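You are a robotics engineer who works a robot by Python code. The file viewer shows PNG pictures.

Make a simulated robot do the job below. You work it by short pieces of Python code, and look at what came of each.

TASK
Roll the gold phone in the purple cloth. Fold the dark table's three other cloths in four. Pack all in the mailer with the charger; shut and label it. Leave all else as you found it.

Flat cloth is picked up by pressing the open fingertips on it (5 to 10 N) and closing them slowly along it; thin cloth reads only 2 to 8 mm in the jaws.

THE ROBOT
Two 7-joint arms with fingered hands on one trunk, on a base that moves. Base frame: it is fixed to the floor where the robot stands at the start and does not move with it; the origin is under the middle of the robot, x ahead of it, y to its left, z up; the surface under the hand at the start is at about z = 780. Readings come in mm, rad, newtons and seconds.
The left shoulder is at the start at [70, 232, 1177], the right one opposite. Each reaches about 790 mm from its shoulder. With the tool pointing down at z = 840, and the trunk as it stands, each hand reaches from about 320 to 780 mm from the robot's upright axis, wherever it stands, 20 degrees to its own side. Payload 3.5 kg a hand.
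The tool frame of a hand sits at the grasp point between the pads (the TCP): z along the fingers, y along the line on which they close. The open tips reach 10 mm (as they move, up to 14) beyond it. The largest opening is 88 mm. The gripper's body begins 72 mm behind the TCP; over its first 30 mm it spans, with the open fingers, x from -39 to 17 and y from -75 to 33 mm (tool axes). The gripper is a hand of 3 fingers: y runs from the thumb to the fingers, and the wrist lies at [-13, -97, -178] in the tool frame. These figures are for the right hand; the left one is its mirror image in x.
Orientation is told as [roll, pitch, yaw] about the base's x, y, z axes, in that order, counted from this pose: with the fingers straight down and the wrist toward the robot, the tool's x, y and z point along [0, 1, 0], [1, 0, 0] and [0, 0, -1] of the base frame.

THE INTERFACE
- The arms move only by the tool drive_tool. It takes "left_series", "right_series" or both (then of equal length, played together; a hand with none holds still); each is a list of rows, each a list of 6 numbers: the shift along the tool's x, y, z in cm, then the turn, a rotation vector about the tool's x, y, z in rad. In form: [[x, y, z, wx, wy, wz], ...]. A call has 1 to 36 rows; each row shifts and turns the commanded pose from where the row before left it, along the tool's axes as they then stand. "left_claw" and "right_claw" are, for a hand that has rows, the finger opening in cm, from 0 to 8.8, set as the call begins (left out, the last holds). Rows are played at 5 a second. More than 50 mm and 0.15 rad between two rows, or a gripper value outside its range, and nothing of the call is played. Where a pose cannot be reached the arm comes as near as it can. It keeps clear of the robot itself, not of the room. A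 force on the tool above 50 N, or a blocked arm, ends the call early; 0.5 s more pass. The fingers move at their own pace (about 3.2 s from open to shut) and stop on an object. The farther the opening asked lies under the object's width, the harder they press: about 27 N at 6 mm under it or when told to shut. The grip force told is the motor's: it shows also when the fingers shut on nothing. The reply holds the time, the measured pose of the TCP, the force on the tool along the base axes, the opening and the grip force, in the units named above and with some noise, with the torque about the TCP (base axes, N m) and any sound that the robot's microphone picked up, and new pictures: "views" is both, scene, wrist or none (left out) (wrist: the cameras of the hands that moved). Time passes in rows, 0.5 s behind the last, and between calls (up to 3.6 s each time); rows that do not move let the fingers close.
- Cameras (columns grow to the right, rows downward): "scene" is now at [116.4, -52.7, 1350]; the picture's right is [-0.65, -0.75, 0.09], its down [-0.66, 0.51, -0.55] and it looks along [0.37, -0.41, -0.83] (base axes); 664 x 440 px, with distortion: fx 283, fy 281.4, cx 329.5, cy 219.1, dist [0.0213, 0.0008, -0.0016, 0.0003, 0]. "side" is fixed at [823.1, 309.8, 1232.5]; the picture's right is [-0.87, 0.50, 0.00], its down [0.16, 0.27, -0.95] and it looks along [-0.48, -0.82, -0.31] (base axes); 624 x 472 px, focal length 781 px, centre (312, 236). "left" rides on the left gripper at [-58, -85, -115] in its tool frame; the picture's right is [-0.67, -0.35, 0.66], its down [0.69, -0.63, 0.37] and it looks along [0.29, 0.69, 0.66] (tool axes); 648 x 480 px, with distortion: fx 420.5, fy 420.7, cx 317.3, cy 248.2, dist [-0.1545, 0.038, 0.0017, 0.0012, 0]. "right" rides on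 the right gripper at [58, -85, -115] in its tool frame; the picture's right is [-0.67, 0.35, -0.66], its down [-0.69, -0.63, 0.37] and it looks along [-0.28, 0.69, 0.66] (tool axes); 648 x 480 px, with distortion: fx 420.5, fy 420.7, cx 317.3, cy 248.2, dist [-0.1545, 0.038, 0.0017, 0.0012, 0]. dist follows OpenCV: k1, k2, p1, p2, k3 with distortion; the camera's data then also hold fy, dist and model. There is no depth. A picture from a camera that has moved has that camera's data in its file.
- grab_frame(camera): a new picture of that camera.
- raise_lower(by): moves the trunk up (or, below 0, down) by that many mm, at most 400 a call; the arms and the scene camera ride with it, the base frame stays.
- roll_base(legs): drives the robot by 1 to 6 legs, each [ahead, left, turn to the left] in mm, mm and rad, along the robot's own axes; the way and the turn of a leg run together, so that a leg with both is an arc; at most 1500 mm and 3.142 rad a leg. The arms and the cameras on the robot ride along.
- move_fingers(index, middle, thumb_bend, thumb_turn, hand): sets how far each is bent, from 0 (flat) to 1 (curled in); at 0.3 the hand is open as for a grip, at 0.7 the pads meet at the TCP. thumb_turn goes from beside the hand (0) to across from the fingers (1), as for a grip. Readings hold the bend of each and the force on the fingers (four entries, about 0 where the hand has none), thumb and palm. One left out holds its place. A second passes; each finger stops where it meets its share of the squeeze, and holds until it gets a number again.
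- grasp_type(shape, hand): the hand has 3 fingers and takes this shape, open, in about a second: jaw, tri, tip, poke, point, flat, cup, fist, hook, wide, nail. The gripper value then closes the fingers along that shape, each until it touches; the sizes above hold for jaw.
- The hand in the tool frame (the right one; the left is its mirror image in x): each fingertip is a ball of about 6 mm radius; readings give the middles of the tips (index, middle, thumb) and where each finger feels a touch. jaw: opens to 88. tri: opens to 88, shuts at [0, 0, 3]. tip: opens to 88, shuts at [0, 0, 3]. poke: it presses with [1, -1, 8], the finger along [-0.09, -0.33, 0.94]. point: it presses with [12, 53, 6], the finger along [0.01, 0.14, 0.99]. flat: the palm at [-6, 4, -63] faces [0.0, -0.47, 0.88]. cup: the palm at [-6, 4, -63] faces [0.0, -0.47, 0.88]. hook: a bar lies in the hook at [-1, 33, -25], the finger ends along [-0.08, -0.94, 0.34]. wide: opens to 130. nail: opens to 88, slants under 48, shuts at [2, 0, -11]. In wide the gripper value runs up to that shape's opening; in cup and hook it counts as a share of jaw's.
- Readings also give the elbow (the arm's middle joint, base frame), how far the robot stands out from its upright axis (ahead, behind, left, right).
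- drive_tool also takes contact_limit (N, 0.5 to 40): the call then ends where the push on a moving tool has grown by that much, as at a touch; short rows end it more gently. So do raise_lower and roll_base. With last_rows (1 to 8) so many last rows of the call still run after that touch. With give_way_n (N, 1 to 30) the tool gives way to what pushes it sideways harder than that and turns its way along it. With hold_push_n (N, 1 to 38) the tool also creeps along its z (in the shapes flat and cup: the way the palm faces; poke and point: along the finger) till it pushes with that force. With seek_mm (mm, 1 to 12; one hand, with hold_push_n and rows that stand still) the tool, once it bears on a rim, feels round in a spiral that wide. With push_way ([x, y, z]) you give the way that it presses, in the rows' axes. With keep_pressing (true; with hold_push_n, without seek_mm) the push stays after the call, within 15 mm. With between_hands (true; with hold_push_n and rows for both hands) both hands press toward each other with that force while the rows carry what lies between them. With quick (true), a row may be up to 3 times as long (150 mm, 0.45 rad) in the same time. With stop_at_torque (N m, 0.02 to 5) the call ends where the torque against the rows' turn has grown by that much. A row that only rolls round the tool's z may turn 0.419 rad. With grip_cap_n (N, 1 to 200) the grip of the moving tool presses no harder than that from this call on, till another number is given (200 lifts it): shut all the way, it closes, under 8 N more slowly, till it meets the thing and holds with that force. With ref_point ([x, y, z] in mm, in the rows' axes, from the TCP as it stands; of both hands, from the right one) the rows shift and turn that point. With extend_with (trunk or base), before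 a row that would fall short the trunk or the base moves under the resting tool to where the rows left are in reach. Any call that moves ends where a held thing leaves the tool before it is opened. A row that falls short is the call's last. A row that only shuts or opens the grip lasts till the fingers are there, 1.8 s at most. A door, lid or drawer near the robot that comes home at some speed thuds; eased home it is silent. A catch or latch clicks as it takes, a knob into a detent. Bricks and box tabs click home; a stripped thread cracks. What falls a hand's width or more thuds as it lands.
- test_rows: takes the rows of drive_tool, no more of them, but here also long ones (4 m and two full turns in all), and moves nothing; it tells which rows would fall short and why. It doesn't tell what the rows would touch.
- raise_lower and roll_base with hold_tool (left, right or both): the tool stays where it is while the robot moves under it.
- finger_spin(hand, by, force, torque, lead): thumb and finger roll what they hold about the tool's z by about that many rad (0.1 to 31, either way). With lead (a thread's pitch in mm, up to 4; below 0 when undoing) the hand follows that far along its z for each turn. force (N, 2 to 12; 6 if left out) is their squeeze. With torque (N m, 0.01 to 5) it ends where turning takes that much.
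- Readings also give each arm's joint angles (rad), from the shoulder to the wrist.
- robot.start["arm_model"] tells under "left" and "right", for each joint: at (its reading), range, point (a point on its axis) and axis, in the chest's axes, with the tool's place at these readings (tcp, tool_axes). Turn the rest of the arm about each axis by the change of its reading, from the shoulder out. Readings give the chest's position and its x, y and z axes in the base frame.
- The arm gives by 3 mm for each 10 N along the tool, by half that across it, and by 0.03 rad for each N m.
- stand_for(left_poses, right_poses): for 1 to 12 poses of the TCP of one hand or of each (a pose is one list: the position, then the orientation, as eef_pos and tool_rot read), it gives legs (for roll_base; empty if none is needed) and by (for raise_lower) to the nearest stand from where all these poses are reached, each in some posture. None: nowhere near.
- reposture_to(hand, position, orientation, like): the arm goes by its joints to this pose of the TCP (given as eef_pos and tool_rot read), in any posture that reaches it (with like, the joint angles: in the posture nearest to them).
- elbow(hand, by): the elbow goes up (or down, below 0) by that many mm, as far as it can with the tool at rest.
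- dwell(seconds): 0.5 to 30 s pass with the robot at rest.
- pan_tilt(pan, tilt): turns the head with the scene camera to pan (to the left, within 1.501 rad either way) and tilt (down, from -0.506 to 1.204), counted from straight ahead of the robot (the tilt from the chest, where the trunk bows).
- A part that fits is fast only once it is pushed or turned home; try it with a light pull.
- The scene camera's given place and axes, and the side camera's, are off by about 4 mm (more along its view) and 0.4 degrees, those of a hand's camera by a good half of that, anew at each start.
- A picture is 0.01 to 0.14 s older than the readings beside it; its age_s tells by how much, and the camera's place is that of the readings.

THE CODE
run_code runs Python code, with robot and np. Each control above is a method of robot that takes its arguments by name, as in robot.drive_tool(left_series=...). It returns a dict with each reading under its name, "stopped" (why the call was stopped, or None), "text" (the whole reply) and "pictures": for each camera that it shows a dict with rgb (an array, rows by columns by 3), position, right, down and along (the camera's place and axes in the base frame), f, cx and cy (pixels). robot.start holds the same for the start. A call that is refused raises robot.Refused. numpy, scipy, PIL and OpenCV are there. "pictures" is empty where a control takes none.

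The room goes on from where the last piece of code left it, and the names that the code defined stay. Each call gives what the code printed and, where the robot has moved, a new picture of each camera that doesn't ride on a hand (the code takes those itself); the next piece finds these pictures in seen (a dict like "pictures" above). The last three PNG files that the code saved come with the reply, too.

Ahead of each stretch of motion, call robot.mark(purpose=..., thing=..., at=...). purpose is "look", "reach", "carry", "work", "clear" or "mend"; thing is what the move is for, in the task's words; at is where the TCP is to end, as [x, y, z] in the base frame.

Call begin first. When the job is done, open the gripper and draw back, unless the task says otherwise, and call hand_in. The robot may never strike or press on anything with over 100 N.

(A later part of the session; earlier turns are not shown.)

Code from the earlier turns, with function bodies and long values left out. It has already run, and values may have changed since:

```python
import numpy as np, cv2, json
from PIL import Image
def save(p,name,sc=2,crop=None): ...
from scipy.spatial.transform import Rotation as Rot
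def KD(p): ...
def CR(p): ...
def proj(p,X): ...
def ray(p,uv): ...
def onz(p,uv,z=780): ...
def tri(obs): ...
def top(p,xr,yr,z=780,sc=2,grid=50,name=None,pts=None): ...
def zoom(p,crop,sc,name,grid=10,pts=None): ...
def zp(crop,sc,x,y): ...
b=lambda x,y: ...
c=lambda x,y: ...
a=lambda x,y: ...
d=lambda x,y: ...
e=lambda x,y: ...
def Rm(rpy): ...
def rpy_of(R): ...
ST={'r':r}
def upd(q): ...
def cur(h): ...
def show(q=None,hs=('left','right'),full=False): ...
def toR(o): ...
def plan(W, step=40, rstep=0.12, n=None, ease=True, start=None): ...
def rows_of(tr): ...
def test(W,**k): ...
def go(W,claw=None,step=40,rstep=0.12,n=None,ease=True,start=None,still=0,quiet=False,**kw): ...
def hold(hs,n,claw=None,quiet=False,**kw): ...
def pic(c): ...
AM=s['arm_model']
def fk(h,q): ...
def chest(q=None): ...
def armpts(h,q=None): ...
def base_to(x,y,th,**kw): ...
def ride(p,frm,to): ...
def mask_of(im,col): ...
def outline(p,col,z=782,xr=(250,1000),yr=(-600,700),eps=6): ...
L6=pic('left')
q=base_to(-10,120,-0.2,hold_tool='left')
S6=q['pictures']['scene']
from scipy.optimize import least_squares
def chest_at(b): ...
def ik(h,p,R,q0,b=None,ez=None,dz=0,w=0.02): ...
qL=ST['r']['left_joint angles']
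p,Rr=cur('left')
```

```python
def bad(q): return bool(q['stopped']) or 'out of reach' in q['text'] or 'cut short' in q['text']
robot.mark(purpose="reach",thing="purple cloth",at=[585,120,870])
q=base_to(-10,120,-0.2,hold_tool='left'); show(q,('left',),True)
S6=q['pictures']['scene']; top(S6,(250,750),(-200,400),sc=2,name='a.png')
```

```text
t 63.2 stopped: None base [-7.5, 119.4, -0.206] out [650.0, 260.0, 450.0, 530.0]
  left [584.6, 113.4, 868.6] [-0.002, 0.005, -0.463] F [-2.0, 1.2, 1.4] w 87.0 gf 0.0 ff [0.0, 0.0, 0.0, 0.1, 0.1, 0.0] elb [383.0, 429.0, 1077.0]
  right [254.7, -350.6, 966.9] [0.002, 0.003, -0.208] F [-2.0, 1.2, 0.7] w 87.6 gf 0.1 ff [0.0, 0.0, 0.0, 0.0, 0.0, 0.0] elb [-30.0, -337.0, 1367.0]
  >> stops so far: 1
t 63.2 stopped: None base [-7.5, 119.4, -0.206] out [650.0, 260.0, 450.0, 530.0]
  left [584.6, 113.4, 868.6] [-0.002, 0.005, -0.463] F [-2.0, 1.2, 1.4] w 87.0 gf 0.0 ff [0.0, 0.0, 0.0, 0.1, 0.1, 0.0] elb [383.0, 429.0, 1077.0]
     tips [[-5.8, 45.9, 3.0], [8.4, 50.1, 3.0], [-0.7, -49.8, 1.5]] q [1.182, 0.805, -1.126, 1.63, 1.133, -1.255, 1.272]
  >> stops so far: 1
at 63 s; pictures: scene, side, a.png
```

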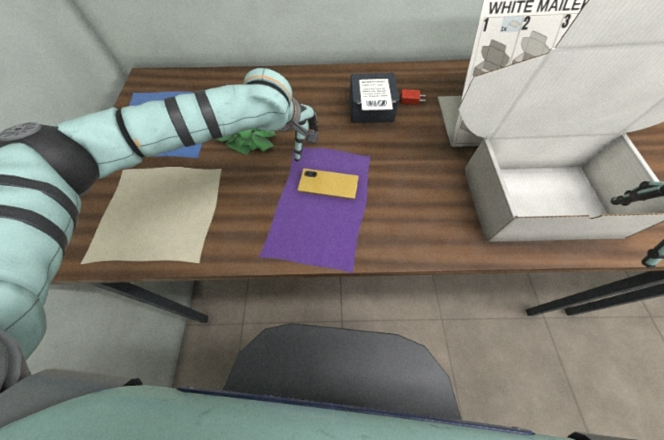

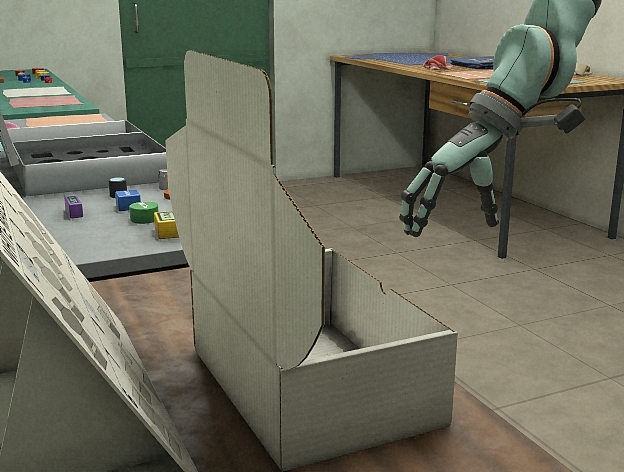

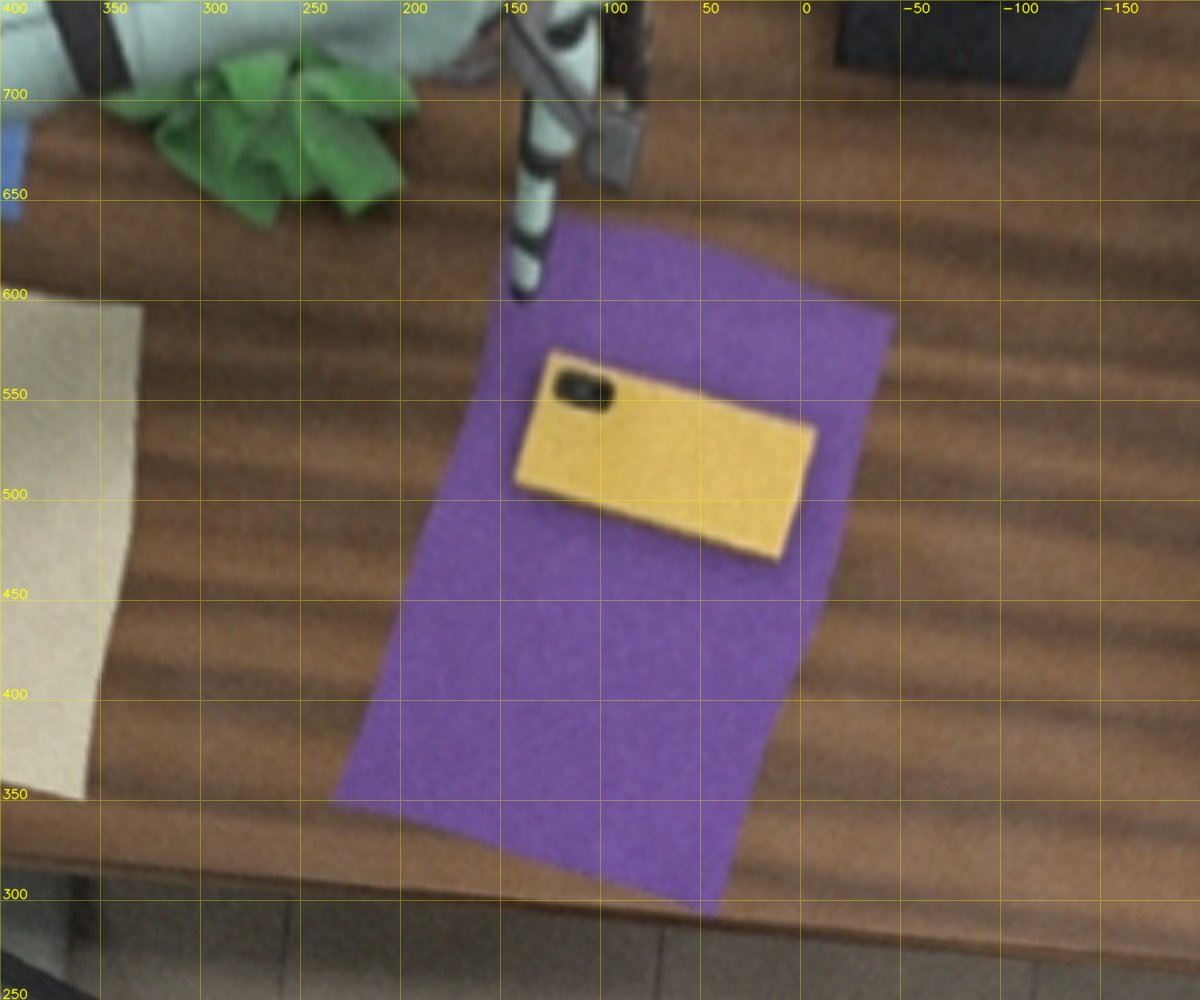

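```python
robot.mark(purpose="reach",thing="purple cloth",at=[596,54,790])
W={'left':[((600,116,850),(0,0,-0.5)),((613,119,825),(0,0,-0.54)),((616,119,798),None)],
   'right':[((345,-150,955),(0,0,-0.1)),((550,-22,850),(0,0,-0.04)),((576,-12,798),None)]}
q=test(W)
if 'every row' in q['text']:
    q=go(W,claw={'left':3.6,'right':3.6})
    show(q,full=True)
    save(pic('left'),'a.png',1.5); save(pic('right'),'b.png',1.5)
```

```text
17 rows: right hand would fall short: row 9, 10, 11, 12, 13, 14, 15, 16, 17 (row 9: joint 1, 2 at its end (1 is at the shoulder); short by 30.0 mm and 0.0 rad; another posture of the arm reaches the last pose; with extend_with the robot looks for a place from which the rows are in reach)
left fingertips at the last pose, as now bent (base frame): [[652.0, 92.0, 796.0], [663.0, 102.0, 796.0], [572.0, 146.0, 798.0]]
right fingertips at the last pose, as now bent (base frame): [[624.0, -8.0, 798.0], [624.0, -22.0, 797.0], [524.0, -9.0, 799.0]]
at 63 s; pictures: scene, side
```

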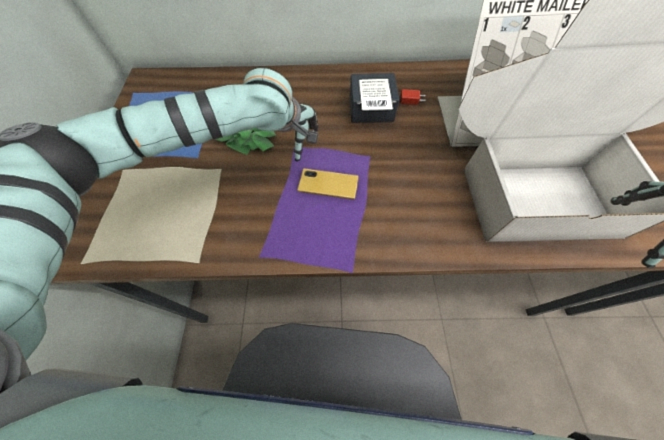

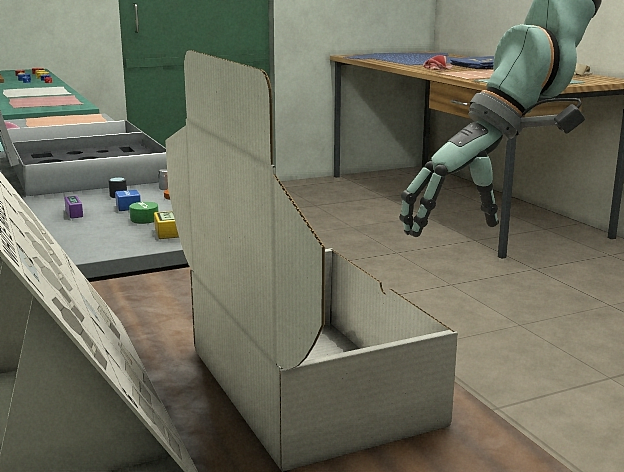

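```python
qR=np.array(ST['r']['right_joint angles']); print(qR)
rng=np.random.default_rng(0); rg=np.array(AM['right']['range'])
tgt=((500,-50,930),(0,0,-0.04))
sols=[]
for i in range(30):
    o=ik('right',*tgt,rng.uniform(rg[:,0],rg[:,1]),ez=1130,w=0.001)
    if o['err']<1 and abs(o['elb'][2]-1130)<15 and not any(np.abs(o['q']-z['q']).max()<0.1 for z in sols): sols.append(o)
for o in sols: print(o)
```

```text
[ 0.204  2.414 -0.682  2.384  0.654 -0.229  1.707]
{'q': array([ 1.4 ,  0.8 , -1.26,  1.85,  1.26, -1.51,  1.71]), 'err': 0.0, 'rerr': 0.0, 'elb': array([ 252., -303., 1130.]), 'wr': array([ 403.,  -59., 1108.]), 'mg': np.float64(0.67), 'j': 4}
{'q': array([ 1.4 ,  0.8 , -1.26,  1.85, -2.76,  1.51, -2.31]), 'err': 0.0, 'rerr': 0.0, 'elb': array([ 252., -303., 1130.]), 'wr': array([ 403.,  -59., 1108.]), 'mg': np.float64(0.1), 'j': 5}
at 63 s; pictures: none, as the robot has not moved
```

```python
def preview(h,q0,q1,n=8):
    c,C=chest()
    for t in np.linspace(0,1,n+1):
        p,R,pts,_=fk(h,np.array(q0)*(1-t)+np.array(q1)*t)
        R=C@R; P=C@p+c
        print(round(t,2),'tcp',P.round(),'tip',(P+R@[0,55,5]).round(),'rpy',rpy_of(R).round(2),'elb',(C@pts[3]+c).round(),'wr',(C@pts[5]+c).round())
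preview('right',qR,sols[0]['q'] if sols[0]['mg']>0.3 else sols[1]['q'])
o2=ik('right',(470,-30,930),(0,0,-0.04),[1.4,0.8,-1.26,1.85,1.26,-1.51,1.71],ez=1180); print(o2); preview('right',qR,o2['q'])
```

```text
0.0 tcp [ 252. -349.  969.] tip [ 306. -360.  964.] rpy [ 0.    0.   -0.21] elb [ -30. -337. 1367.] wr [ 155. -341. 1147.]
0.12 tcp [ 286. -364.  964.] tip [ 339. -381.  964.] rpy [ 0.07 -0.09 -0.32] elb [ -43. -374. 1321.] wr [ 171. -352. 1130.]
0.25 tcp [ 322. -364.  951.] tip [ 373. -385.  953.] rpy [ 0.14 -0.13 -0.4 ] elb [ -37. -402. 1269.] wr [ 198. -352. 1110.]
0.38 tcp [ 361. -346.  934.] tip [ 411. -369.  936.] rpy [ 0.2  -0.13 -0.44] elb [ -12. -420. 1218.] wr [ 233. -339. 1092.]
0.5 tcp [ 401. -310.  919.] tip [ 451. -333.  920.] rpy [ 0.24 -0.1  -0.44] elb [  30. -425. 1175.] wr [ 276. -311. 1079.]
0.62 tcp [ 439. -257.  910.] tip [ 491. -277.  909.] rpy [ 0.24 -0.06 -0.39] elb [  84. -416. 1142.] wr [ 320. -267. 1074.]
0.75 tcp [ 470. -192.  910.] tip [ 523. -207.  906.] rpy [ 0.2  -0.03 -0.29] elb [ 143. -392. 1124.] wr [ 359. -208. 1079.]
0.88 tcp [ 491. -121.  917.] tip [ 545. -129.  913.] rpy [ 0.12 -0.01 -0.17] elb [ 201. -354. 1121.] wr [ 388. -138. 1091.]
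1.0 tcp [499. -48. 931.] tip [554. -50. 926.] rpy [ 0.   -0.   -0.03] elb [ 252. -303. 1130.] wr [ 402.  -58. 1108.]
{'q': array([ 1.6 ,  0.82, -1.51,  1.96,  1.27, -1.43,  1.92]), 'err': 0.0, 'rerr': 0.0, 'elb': array([ 261., -294., 1180.]), 'wr': array([ 373.,  -39., 1108.]), 'mg': np.float64(0.55), 'j': 4}
0.0 tcp [ 252. -349.  969.] tip [ 306. -360.  964.] rpy [ 0.    0.   -0.21] elb [ -30. -337. 1367.] wr [ 155. -341. 1147.]
0.12 tcp [ 283. -359.  962.] tip [ 335. -377.  962.] rpy [ 0.1  -0.08 -0.34] elb [ -45. -373. 1321.] wr [ 168. -351. 1129.]
0.25 tcp [ 317. -351.  947.] tip [ 367. -373.  948.] rpy [ 0.2  -0.1  -0.43] elb [ -39. -402. 1269.] wr [ 193. -348. 1108.]
0.38 tcp [ 354. -324.  930.] tip [ 404. -348.  930.] rpy [ 0.28 -0.08 -0.47] elb [ -10. -420. 1221.] wr [ 228. -330. 1089.]
0.5 tcp [ 393. -278.  917.] tip [ 443. -301.  914.] rpy [ 0.33 -0.04 -0.45] elb [  36. -424. 1182.] wr [ 270. -296. 1077.]
0.62 tcp [ 427. -219.  910.] tip [ 478. -238.  906.] rpy [ 0.32  0.   -0.39] elb [  93. -414. 1158.] wr [ 311. -246. 1075.]
0.75 tcp [ 452. -153.  911.] tip [ 505. -167.  905.] rpy [ 0.27  0.02 -0.28] elb [ 156. -388. 1150.] wr [ 346. -184. 1082.]
0.88 tcp [466. -88. 919.] tip [520. -96. 913.] rpy [ 0.16  0.02 -0.16] elb [ 214. -347. 1159.] wr [ 367. -113. 1094.]
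1.0 tcp [470. -29. 930.] tip [525. -31. 925.] rpy [-0.    0.   -0.04] elb [ 262. -293. 1181.] wr [ 373.  -38. 1108.]
at 63 s; pictures: none, as the robot has not moved
```

```python
o2=ik('right',(410,-40,980),(0,0,-0.04),[1.4,0.8,-1.26,1.85,1.26,-1.51,1.71],ez=1170); print(o2); preview('right',qR,o2['q'])
c,C=chest(); mx=0; mz=1e9
for t in np.linspace(0,1,30):
    p,R,pts,_=fk('right',qR*(1-t)+o2['q']*t); T=C@(p+R@[0,60,10])+c
    if T[1]<-150: mx=max(mx,T[0]); mz=min(mz,T[2])
print(mx,mz)
if mx<485 and mz>915:
    robot.mark(purpose="reach",thing="purple cloth",at=[410,-40,980])
    q=upd(robot.reposture_to(hand='right',position=[410,-40,980],orientation=[0,0,-0.04],like=[float(x) for x in o2['q']])); show(q,('right',),True)
    W={'left':[((608,118,840),(0,0,-0.54)),((616,119,798),None)],
       'right':[((555,-17,850),(0,0,-0.04)),((576,-12,798),None)]}
    q=test(W)
```

```text
{'q': array([ 1.49,  0.93, -1.25,  2.23,  1.45, -1.76,  2.04]), 'err': 0.0, 'rerr': 0.0, 'elb': array([ 236., -326., 1170.]), 'wr': array([ 313.,  -49., 1158.]), 'mg': np.float64(0.28), 'j': 4}
0.0 tcp [ 252. -349.  969.] tip [ 306. -360.  964.] rpy [ 0.    0.   -0.21] elb [ -30. -337. 1367.] wr [ 155. -341. 1147.]
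0.12 tcp [ 280. -350.  965.] tip [ 333. -368.  964.] rpy [ 0.09 -0.08 -0.34] elb [ -44. -371. 1325.] wr [ 168. -340. 1133.]
0.25 tcp [ 310. -337.  956.] tip [ 360. -359.  956.] rpy [ 0.17 -0.09 -0.43] elb [ -40. -398. 1278.] wr [ 189. -329. 1119.]
0.38 tcp [ 340. -308.  947.] tip [ 390. -332.  946.] rpy [ 0.24 -0.07 -0.47] elb [ -17. -417. 1232.] wr [ 218. -307. 1109.]
0.5 tcp [ 369. -265.  941.] tip [ 419. -288.  938.] rpy [ 0.28 -0.03 -0.47] elb [  22. -424. 1194.] wr [ 250. -273. 1105.]
0.62 tcp [ 392. -211.  942.] tip [ 443. -232.  937.] rpy [ 0.28  0.   -0.41] elb [  73. -419. 1167.] wr [ 280. -229. 1110.]
0.75 tcp [ 408. -152.  950.] tip [ 460. -168.  943.] rpy [ 0.23  0.02 -0.31] elb [ 130. -401. 1154.] wr [ 303. -174. 1122.]
0.88 tcp [414. -94. 963.] tip [ 468. -103.  956.] rpy [ 0.14  0.02 -0.19] elb [ 186. -369. 1155.] wr [ 316. -113. 1139.]
1.0 tcp [411. -39. 979.] tip [466. -42. 974.] rpy [ 0.    0.   -0.04] elb [ 237. -325. 1170.] wr [ 314.  -48. 1157.]
466.1951809546513 931.9088123515282
t 66.4 stopped: None base [-7.4, 119.3, -0.206] out [650.0, 260.0, 450.0, 450.0]
  right [409.5, -40.4, 980.3] [0.002, 0.0, -0.044] F [-0.1, 1.3, 0.2] w 87.6 gf 0.0 ff [0.1, 0.1, 0.1, 0.0, 0.0, 0.0] elb [236.0, -326.0, 1174.0]
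     tips [[4.2, 48.8, 2.4], [-9.3, 49.4, 2.5], [0.0, -49.6, 1.6]] q [1.506, 0.939, -1.257, 2.25, 1.459, -1.765, 2.058]
  >> stops so far: 1
8 rows: every row is in reach
left fingertips at the last pose, as now bent (base frame): [[653.0, 91.0, 795.0], [663.0, 101.0, 795.0], [573.0, 145.0, 797.0]]
right fingertips at the last pose, as now bent (base frame): [[625.0, -8.0, 796.0], [626.0, -22.0, 795.0], [526.0, -9.0, 797.0]]
at 66 s; pictures: scene, side
```

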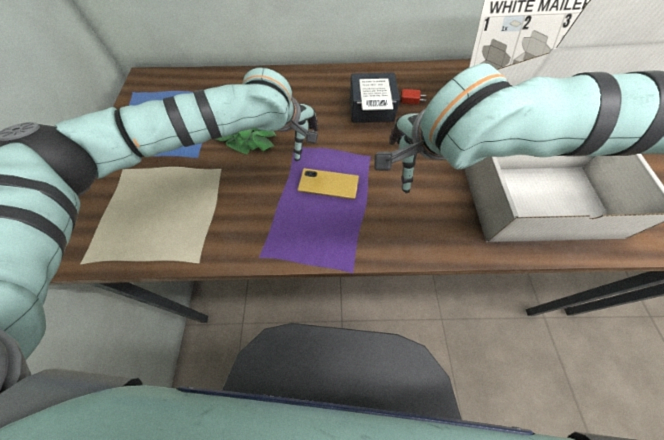

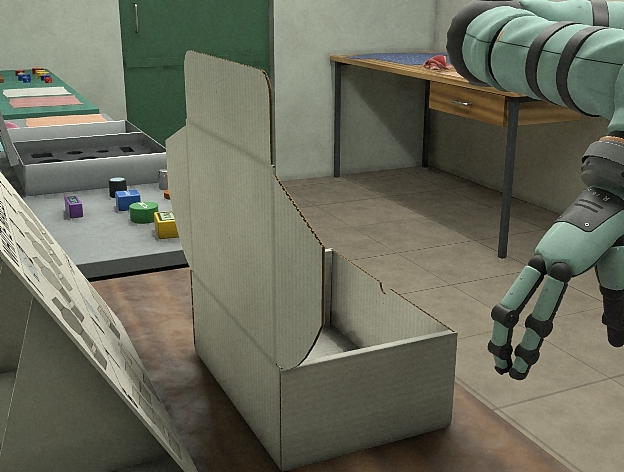

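```python
robot.mark(purpose="reach",thing="purple cloth",at=[596,54,790])
q=go(W,claw={'left':3.6,'right':3.6},step=30)
show(q,full=True)
A=pic('left');B=pic('right'); save(A,'a.png',1.5); save(B,'b.png',1.5)
Image.fromarray(np.hstack([top(A,(500,700),(20,200),z=782,sc=3,grid=20),top(B,(480,680),(-90,90),z=782,sc=3,grid=20)])).save('c.png')
```

```text
t 69.8 stopped: None base [-7.4, 119.3, -0.206] out [670.0, 260.0, 430.0, 330.0]
  left [615.2, 119.4, 798.1] [0.0, -0.002, -0.538] F [-0.8, -0.2, 2.1] w 36.6 gf 0.0 ff [0.0, 0.1, 0.0, 0.0, 0.1, 0.1] elb [376.0, 411.0, 1043.0]
  right [576.9, -11.0, 797.2] [-0.002, -0.002, -0.035] F [-0.5, -0.4, 0.9] w 36.4 gf 0.0 ff [0.0, 0.1, 0.0, 0.1, 0.0, 0.0] elb [277.0, -213.0, 1052.0]
  >> left joints allow a turn about the tool's z of: [1.222, -1.222]
  >> right joints allow a turn about the tool's z of: [1.047, -1.396]
  >> stops so far: 1
t 69.8 stopped: None base [-7.4, 119.3, -0.206] out [670.0, 260.0, 430.0, 330.0]
  left [615.2, 119.4, 798.1] [0.0, -0.002, -0.538] F [-0.8, -0.2, 2.1] w 36.6 gf 0.0 ff [0.0, 0.1, 0.0, 0.0, 0.1, 0.1] elb [376.0, 411.0, 1043.0]
     tips [[-4.5, 23.8, 2.5], [8.8, 24.9, 3.1], [-0.6, -23.5, 2.1]] q [1.103, 0.707, -1.143, 1.368, 1.045, -0.988, 0.986]
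  right [576.9, -11.0, 797.2] [-0.002, -0.002, -0.035] F [-0.5, -0.4, 0.9] w 36.4 gf 0.0 ff [0.0, 0.1, 0.0, 0.1, 0.0, 0.0] elb [277.0, -213.0, 1052.0]
     tips [[4.2, 24.3, 3.0], [-9.2, 24.0, 3.0], [-0.3, -25.1, 2.0]] q [1.274, 0.422, -1.323, 1.237, 0.967, -1.166, 1.471]
  >> left joints allow a turn about the tool's z of: [1.222, -1.222]
  >> right joints allow a turn about the tool's z of: [1.047, -1.396]
  >> stops so far: 1
at 70 s; pictures: scene, side, a.png, b.png, c.png
```

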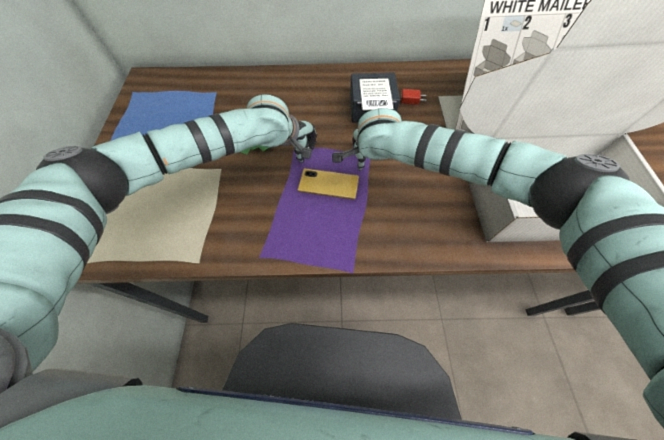

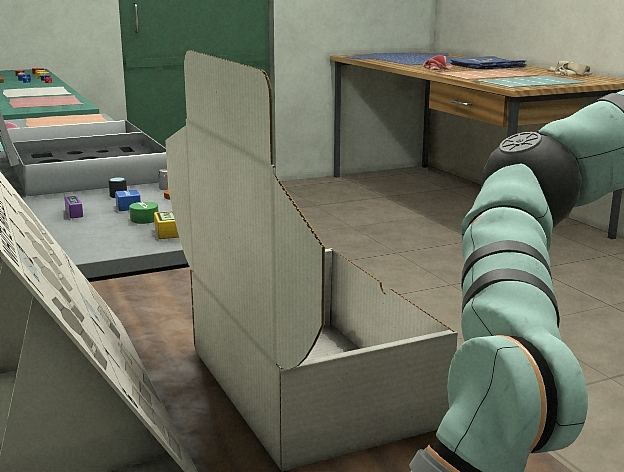

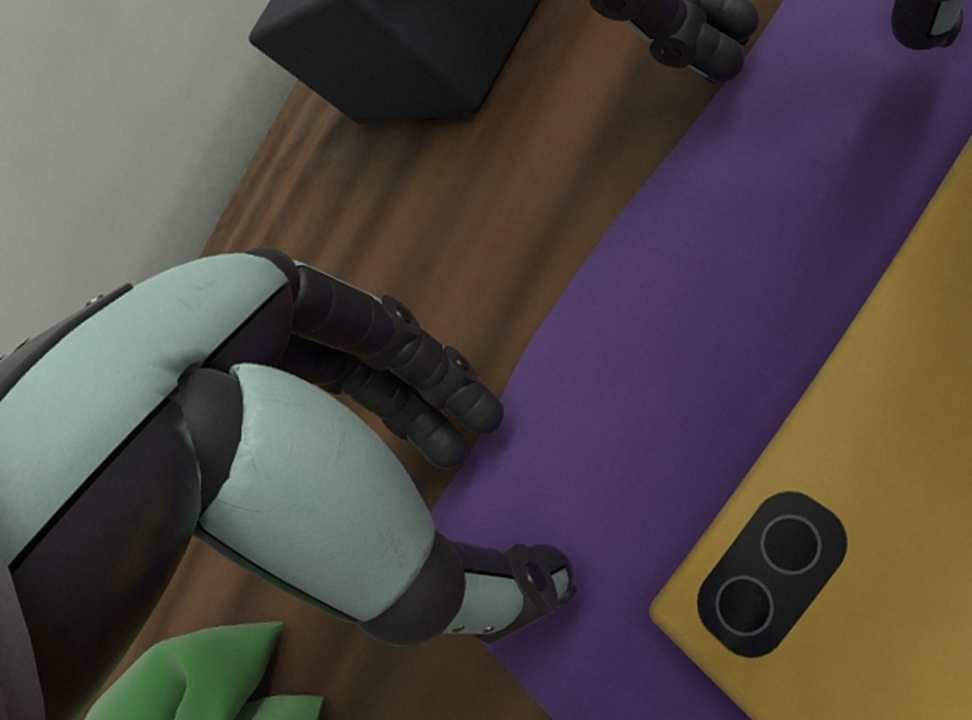

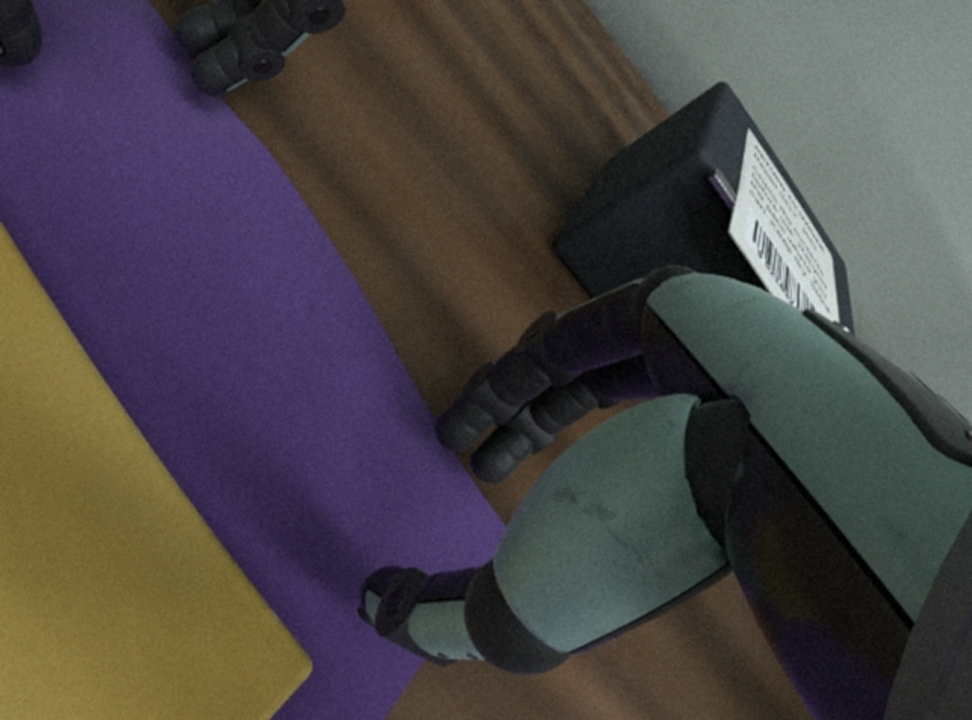

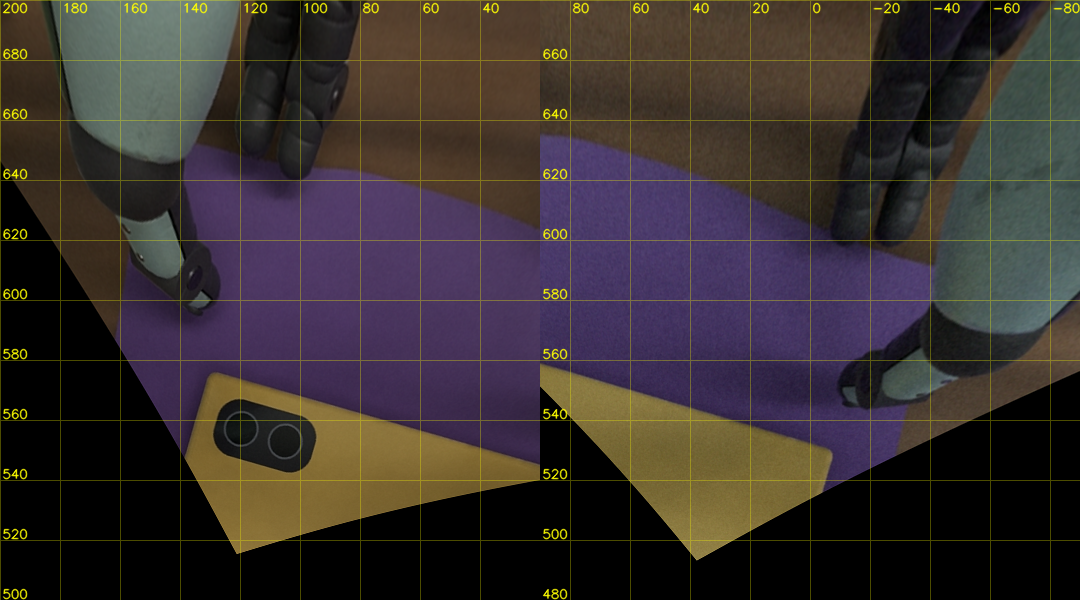

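```python
def tipsw(h,q=None):
    q=q or ST['r']; p=np.array(q[h+'_eef_pos']); R=Rm(q[h+'_tool_rot']); return np.array(q[h+'_fingertips'])@R.T+p
def overlay(P,name,crop=None,sc=2,hs=('left','right'),pts=None):
    im=np.ascontiguousarray(cv2.resize(P['rgb'],None,fx=sc,fy=sc,interpolation=cv2.INTER_CUBIC))
    im=np.clip(255*(im/255.)**0.7,0,255).astype(np.uint8)
    for h in hs:
        for t in tipsw(h):
            u=proj(P,t)[0]; d=(t-P['position'])@P['along']
            if u[0]>-100: cv2.circle(im,(int((u[0]+.5)*sc),int((u[1]+.5)*sc)),int(6*P['f']/d*sc),(255,0,0),1)
    if pts is not None:
        for u in proj(P,pts): 
            if u[0]>-100: cv2.circle(im,(int((u[0]+.5)*sc),int((u[1]+.5)*sc)),3,(0,255,255),-1)
    if crop: im=im[int(crop[1]*sc):int(crop[3]*sc),int(crop[0]*sc):int(crop[2]*sc)]
    Image.fromarray(im).save(name)
overlay(A,'a.png',(250,0,648,450),2.5); overlay(B,'b.png',(0,0,400,450),2.5)
```

```text
at 70 s; pictures: a.png, b.png
```

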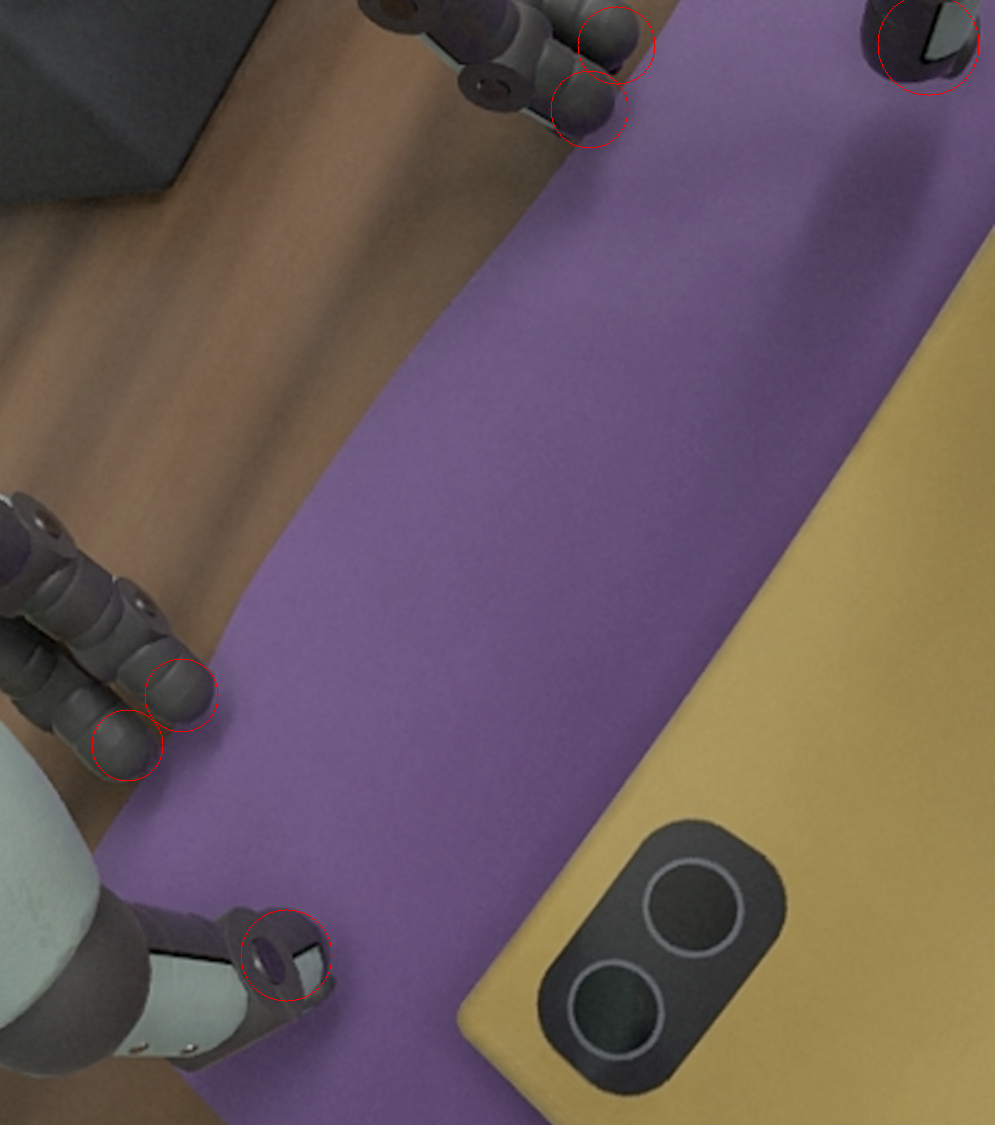

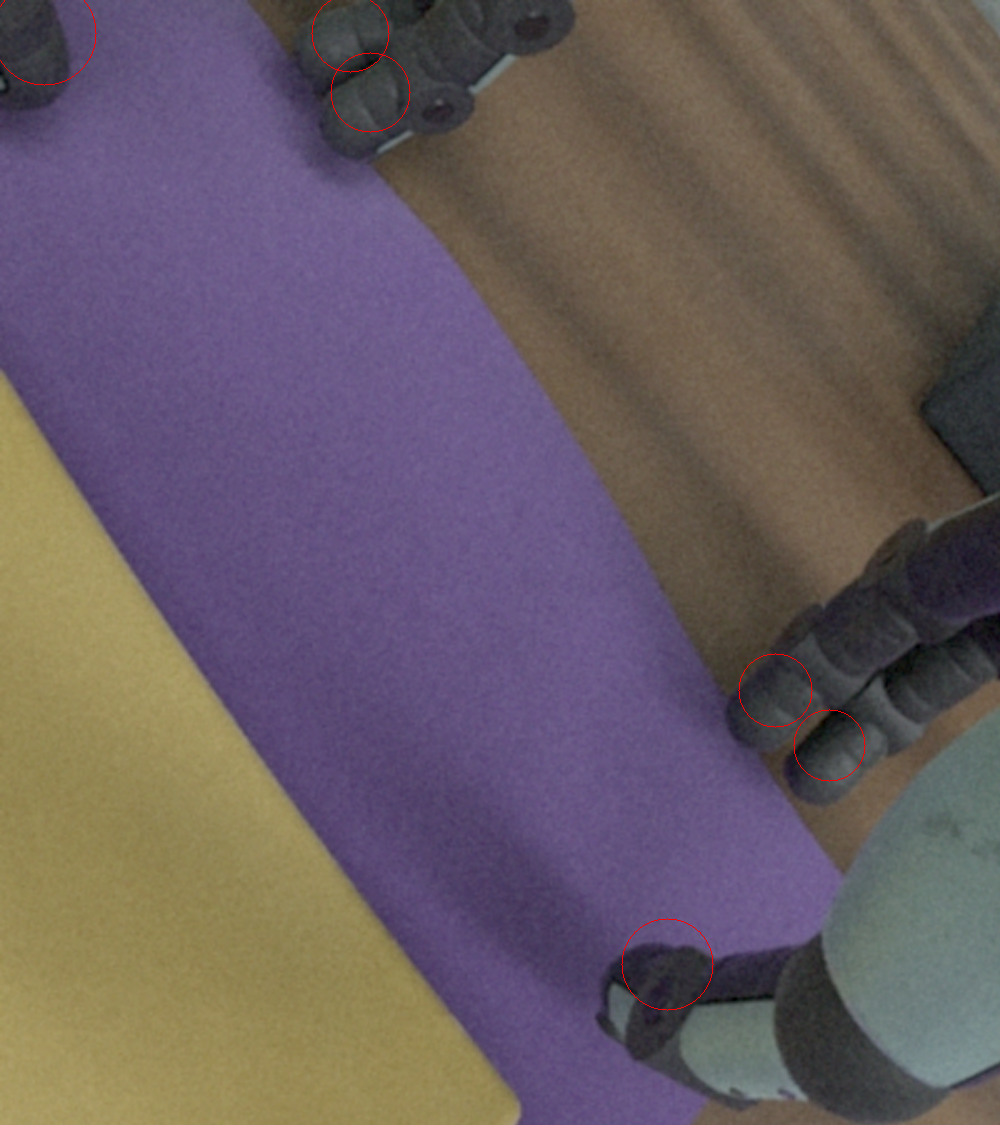

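```python
CAL={}
def corr(P,x):
    P=dict(P); M=CR(P); P['position']=P['position']+M.T@x[:3]; M2=Rot.from_rotvec(x[3:]).as_matrix()@M
    P['right'],P['down'],P['along']=M2; return P
tr_,tl_=tipsw('right'),tipsw('left')
obs=[(tr_[0],(763,715)),(tr_[1],(820,768)),(tr_[2],(648,990)),(tl_[0],(356,124)),(tl_[1],(333,63))]
def f(x):
    P=corr(B,x); return np.r_[np.concatenate([proj(P,X)[0]-(np.array(u)/2.5-.5) for X,u in obs])/1.5,x[:3]/2.5,x[3:]/0.0045]
o=least_squares(f,np.zeros(6)); print(o.x.round(4),o.fun.round(1)); CAL['right']=o.x
def pic(c):
    P=robot.grab_frame(camera=c)['pictures'][c]
    return corr(P,CAL[c]) if c in CAL else P
B2=corr(B,o.x); print(onz(B2,[(435/1.5,420/1.5),(503/1.5,520/1.5),(311/1.5,665/1.5)],782).round(), tr_.round(), tl_.round())
```

```text
[ 2.5202e+00 -3.6127e+00 -9.1620e-01 -2.3000e-03  7.0000e-04 -3.2000e-03] [-0.6 -0.1 -1.2  0.3  1.1  0.3 -0.  -0.6  0.7 -0.2  1.  -1.4 -0.4 -0.5
  0.2 -0.7]
[[609.  -6. 782.]
 [598. -41. 782.]
 [533.  -7. 782.]] [[601.  -8. 794.]
 [601. -21. 794.]
 [552. -10. 795.]] [[633. 103. 796.]
 [641. 114. 795.]
 [595. 131. 796.]]
at 70 s; pictures: none, as the robot has not moved
```

```python
robot.mark(purpose="work",thing="purple cloth",at=[594,54,790])
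q=go({'left':[((615,119,792),None)],'right':[((573,-11,792),None)]},step=5,ease=False,still=4,hold_push_n=6,keep_pressing=True); show(q,full=True)
q=hold(('left','right'),9,claw={'left':0,'right':0},hold_push_n=6)
A=pic('left');B=pic('right'); overlay(A,'a.png',None,1.5,hs=()); overlay(B,'b.png',None,1.5,hs=())
```

```text
t 71.5 stopped: None base [-7.4, 119.3, -0.206] out [670.0, 260.0, 430.0, 340.0]
  left [615.2, 118.9, 790.5] [0.0, -0.005, -0.538] F [0.5, 0.1, 7.2] w 36.8 gf 0.2 ff [0.0, 0.1, 0.1, 0.1, 0.0, 0.0] elb [374.0, 408.0, 1039.0]
  right [572.2, -11.0, 789.8] [0.0, -0.004, -0.035] F [0.9, 0.8, 3.4] w 36.6 gf 0.1 ff [0.0, 0.1, 0.0, 0.1, 0.0, 0.0] elb [274.0, -214.0, 1047.0]
  >> left joints allow a turn about the tool's z of: [1.222, -1.745]
  >> right joints allow a turn about the tool's z of: [1.047, -0.524]
  >> stops so far: 1
t 71.5 stopped: None base [-7.4, 119.3, -0.206] out [670.0, 260.0, 430.0, 340.0]
  left [615.2, 118.9, 790.5] [0.0, -0.005, -0.538] F [0.5, 0.1, 7.2] w 36.8 gf 0.2 ff [0.0, 0.1, 0.1, 0.1, 0.0, 0.0] elb [374.0, 408.0, 1039.0]
     tips [[-4.5, 23.8, 2.5], [8.8, 24.9, 3.1], [-0.6, -23.5, 2.1]] q [1.094, 0.689, -1.147, 1.34, 1.03, -0.963, 0.972]
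  right [572.2, -11.0, 789.8] [0.0, -0.004, -0.035] F [0.9, 0.8, 3.4] w 36.6 gf 0.1 ff [0.0, 0.1, 0.0, 0.1, 0.0, 0.0] elb [274.0, -214.0, 1047.0]
     tips [[4.2, 24.3, 3.0], [-9.2, 24.0, 3.0], [-0.3, -25.1, 2.0]] q [1.257, 0.421, -1.326, 1.239, 0.942, -1.157, 1.48]
  >> left joints allow a turn about the tool's z of: [1.222, -1.745]
  >> right joints allow a turn about the tool's z of: [1.047, -0.524]
  >> stops so far: 1
t 75.5 stopped: None base [-7.4, 119.3, -0.206] out [650.0, 260.0, 430.0, 340.0]
  left [614.5, 118.5, 791.5] [0.0, -0.002, -0.538] F [-1.6, -0.7, 5.5] w 0.0 gf 27.3 ff [0.0, 0.0, 0.1, 0.0, 0.3, 0.0] elb [375.0, 408.0, 1039.0]
     tips [[-5.9, 0.5, 3.1], [10.1, -1.0, 4.6], [0.0, -8.0, 4.1]] q [1.096, 0.691, -1.145, 1.346, 1.033, -0.972, 0.976]
  right [571.8, -10.9, 790.4] [0.0, -0.002, -0.035] F [-0.9, 0.2, 5.2] w 0.0 gf 26.8 ff [0.0, 0.0, 0.0, 0.1, 1.0, 0.0] elb [274.0, -214.0, 1047.0]
     tips [[5.4, 0.8, 2.9], [-8.5, 0.1, 4.0], [0.6, -8.4, 3.0]] q [1.258, 0.421, -1.325, 1.241, 0.948, -1.161, 1.478]
  >> left joints allow a turn about the tool's z of: [1.222, -1.745]
  >> right joints allow a turn about the tool's z of: [1.047, -0.524]
  >> stops so far: 1
at 76 s; pictures: scene, side, a.png, b.png
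```

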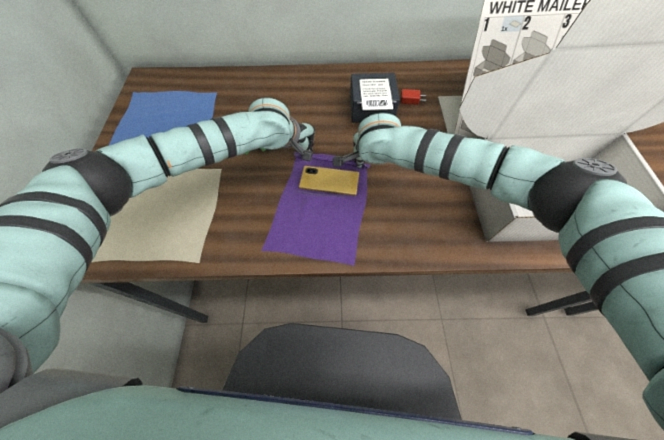

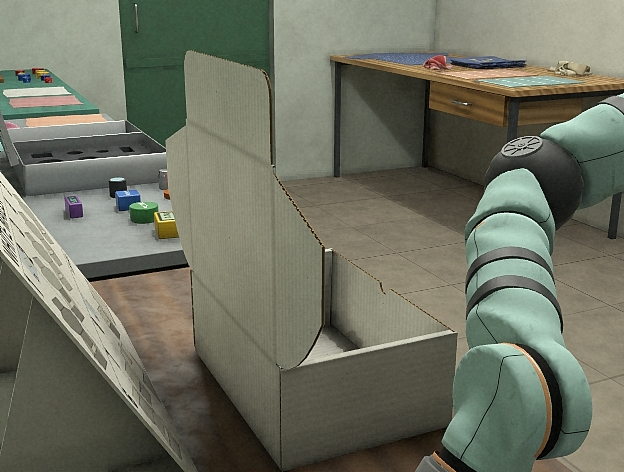

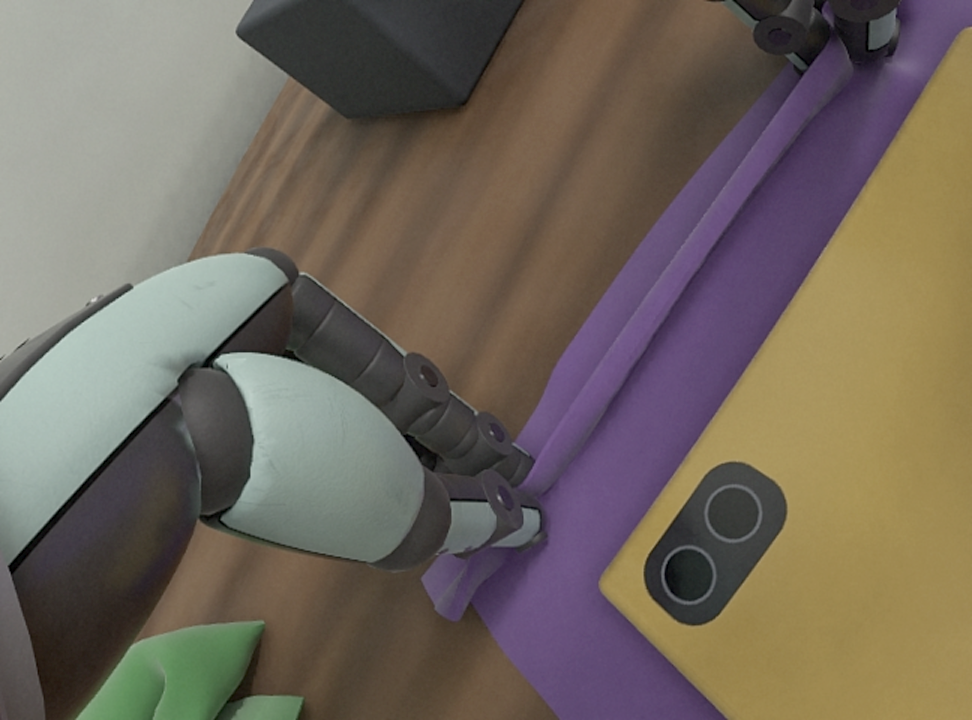

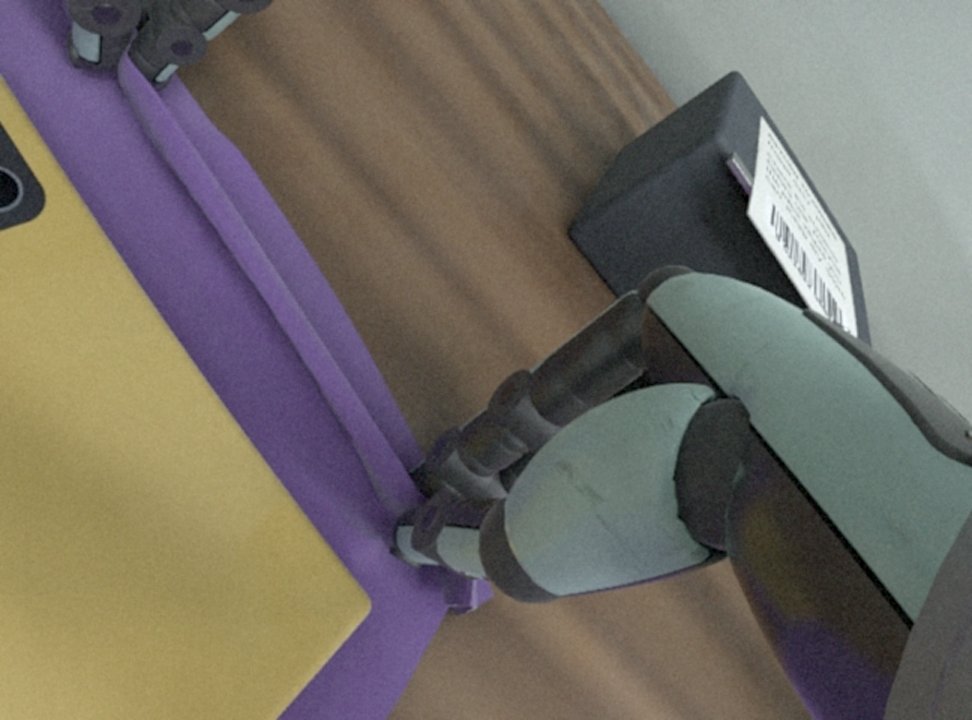

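```python
print(onz(A,[(600/1.5,582/1.5),(965/1.5,29/1.5)],790).round(1),onz(B,[(371/1.5,605/1.5),(5/1.5,85/1.5)],790).round(1))
print(tipsw('left').round(1),tipsw('right').round(1))
S7=pic('scene'); top(S7,(250,750),(-200,400),sc=2,name='a.png')
print(tri([(A,(600/1.5,582/1.5)),(S7,(302.5,166))]))
```

```text
[[580.3 126.2 790. ]
 [543.9  -7.8 790. ]] [[541.4  -6.4 790. ]
 [578.2 122.5 790. ]]
[[611.9 113.2 788.4]
 [618.8 127.7 786.9]
 [607.6 122.6 787.4]] [[572.8  -5.5 787.5]
 [571.6 -19.4 786.4]
 [563.4 -10.  787.4]]
(array([598.7, 128.9, 758.2]), [1.5, 1.5])
at 76 s; pictures: a.png
```

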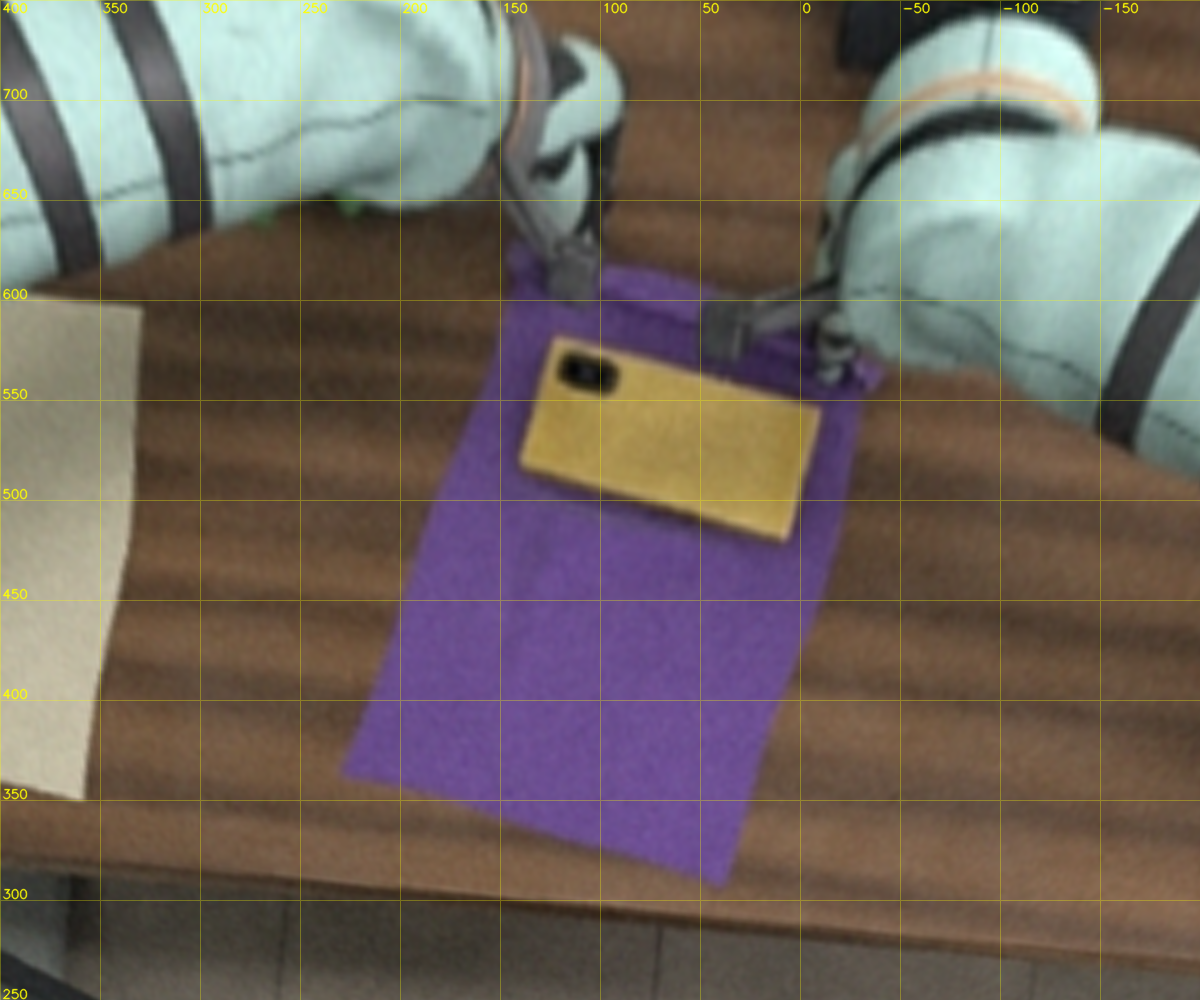

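```python
av=np.array([0.963,-0.268,0]); bv=np.array([0.268,0.963,0]); Z=np.array([0,0,1.])
pl,_=cur('left'); pr,_=cur('right')
def at(p,a=0,b=0,z=None): 
    q=np.array(p,float)+a*av+b*bv
    if z is not None: q[2]=z
    return q
robot.mark(purpose="work",thing="purple cloth over the gold phone",at=list(at((pl+pr)/2,-49,0,803)))
W={'left':[(at(pl,-8,0,808),None),(at(pl,-31,0,817),None),(at(pl,-48,0,810),None),(at(pl,-54,0,803),None)],
   'right':[(at(pr,-6,0,806),None),(at(pr,-25,0,812),None),(at(pr,-39,0,807),None),(at(pr,-43,0,802),None)]}
q=go(W,step=10)
A=pic('left');B=pic('right'); overlay(A,'a.png',None,1.5,hs=()); overlay(B,'b.png',None,1.5,hs=())
```

```text
t 77.7 stopped: None base [-7.4, 119.3, -0.206] out [600.0, 260.0, 460.0, 350.0]
  left [562.8, 133.4, 801.6] [0.0, -0.003, -0.536] F [-0.7, -1.8, 2.0] w 0.0 gf 27.3 ff [0.0, 0.0, 0.0, 0.1, 0.0, 0.0] elb [360.0, 448.0, 1037.0]
  right [531.1, 0.6, 799.9] [-0.002, -0.002, -0.035] F [1.1, 1.4, 5.0] w 0.0 gf 27.1 ff [0.0, 0.0, 0.0, 0.0, 0.1, 0.0] elb [264.0, -234.0, 1043.0]
  >> left joints allow a turn about the tool's z of: [1.92, -1.222]
  >> right joints allow a turn about the tool's z of: [1.571, -0.698]
  >> stops so far: 1
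at 78 s; pictures: scene, side, a.png, b.png
```

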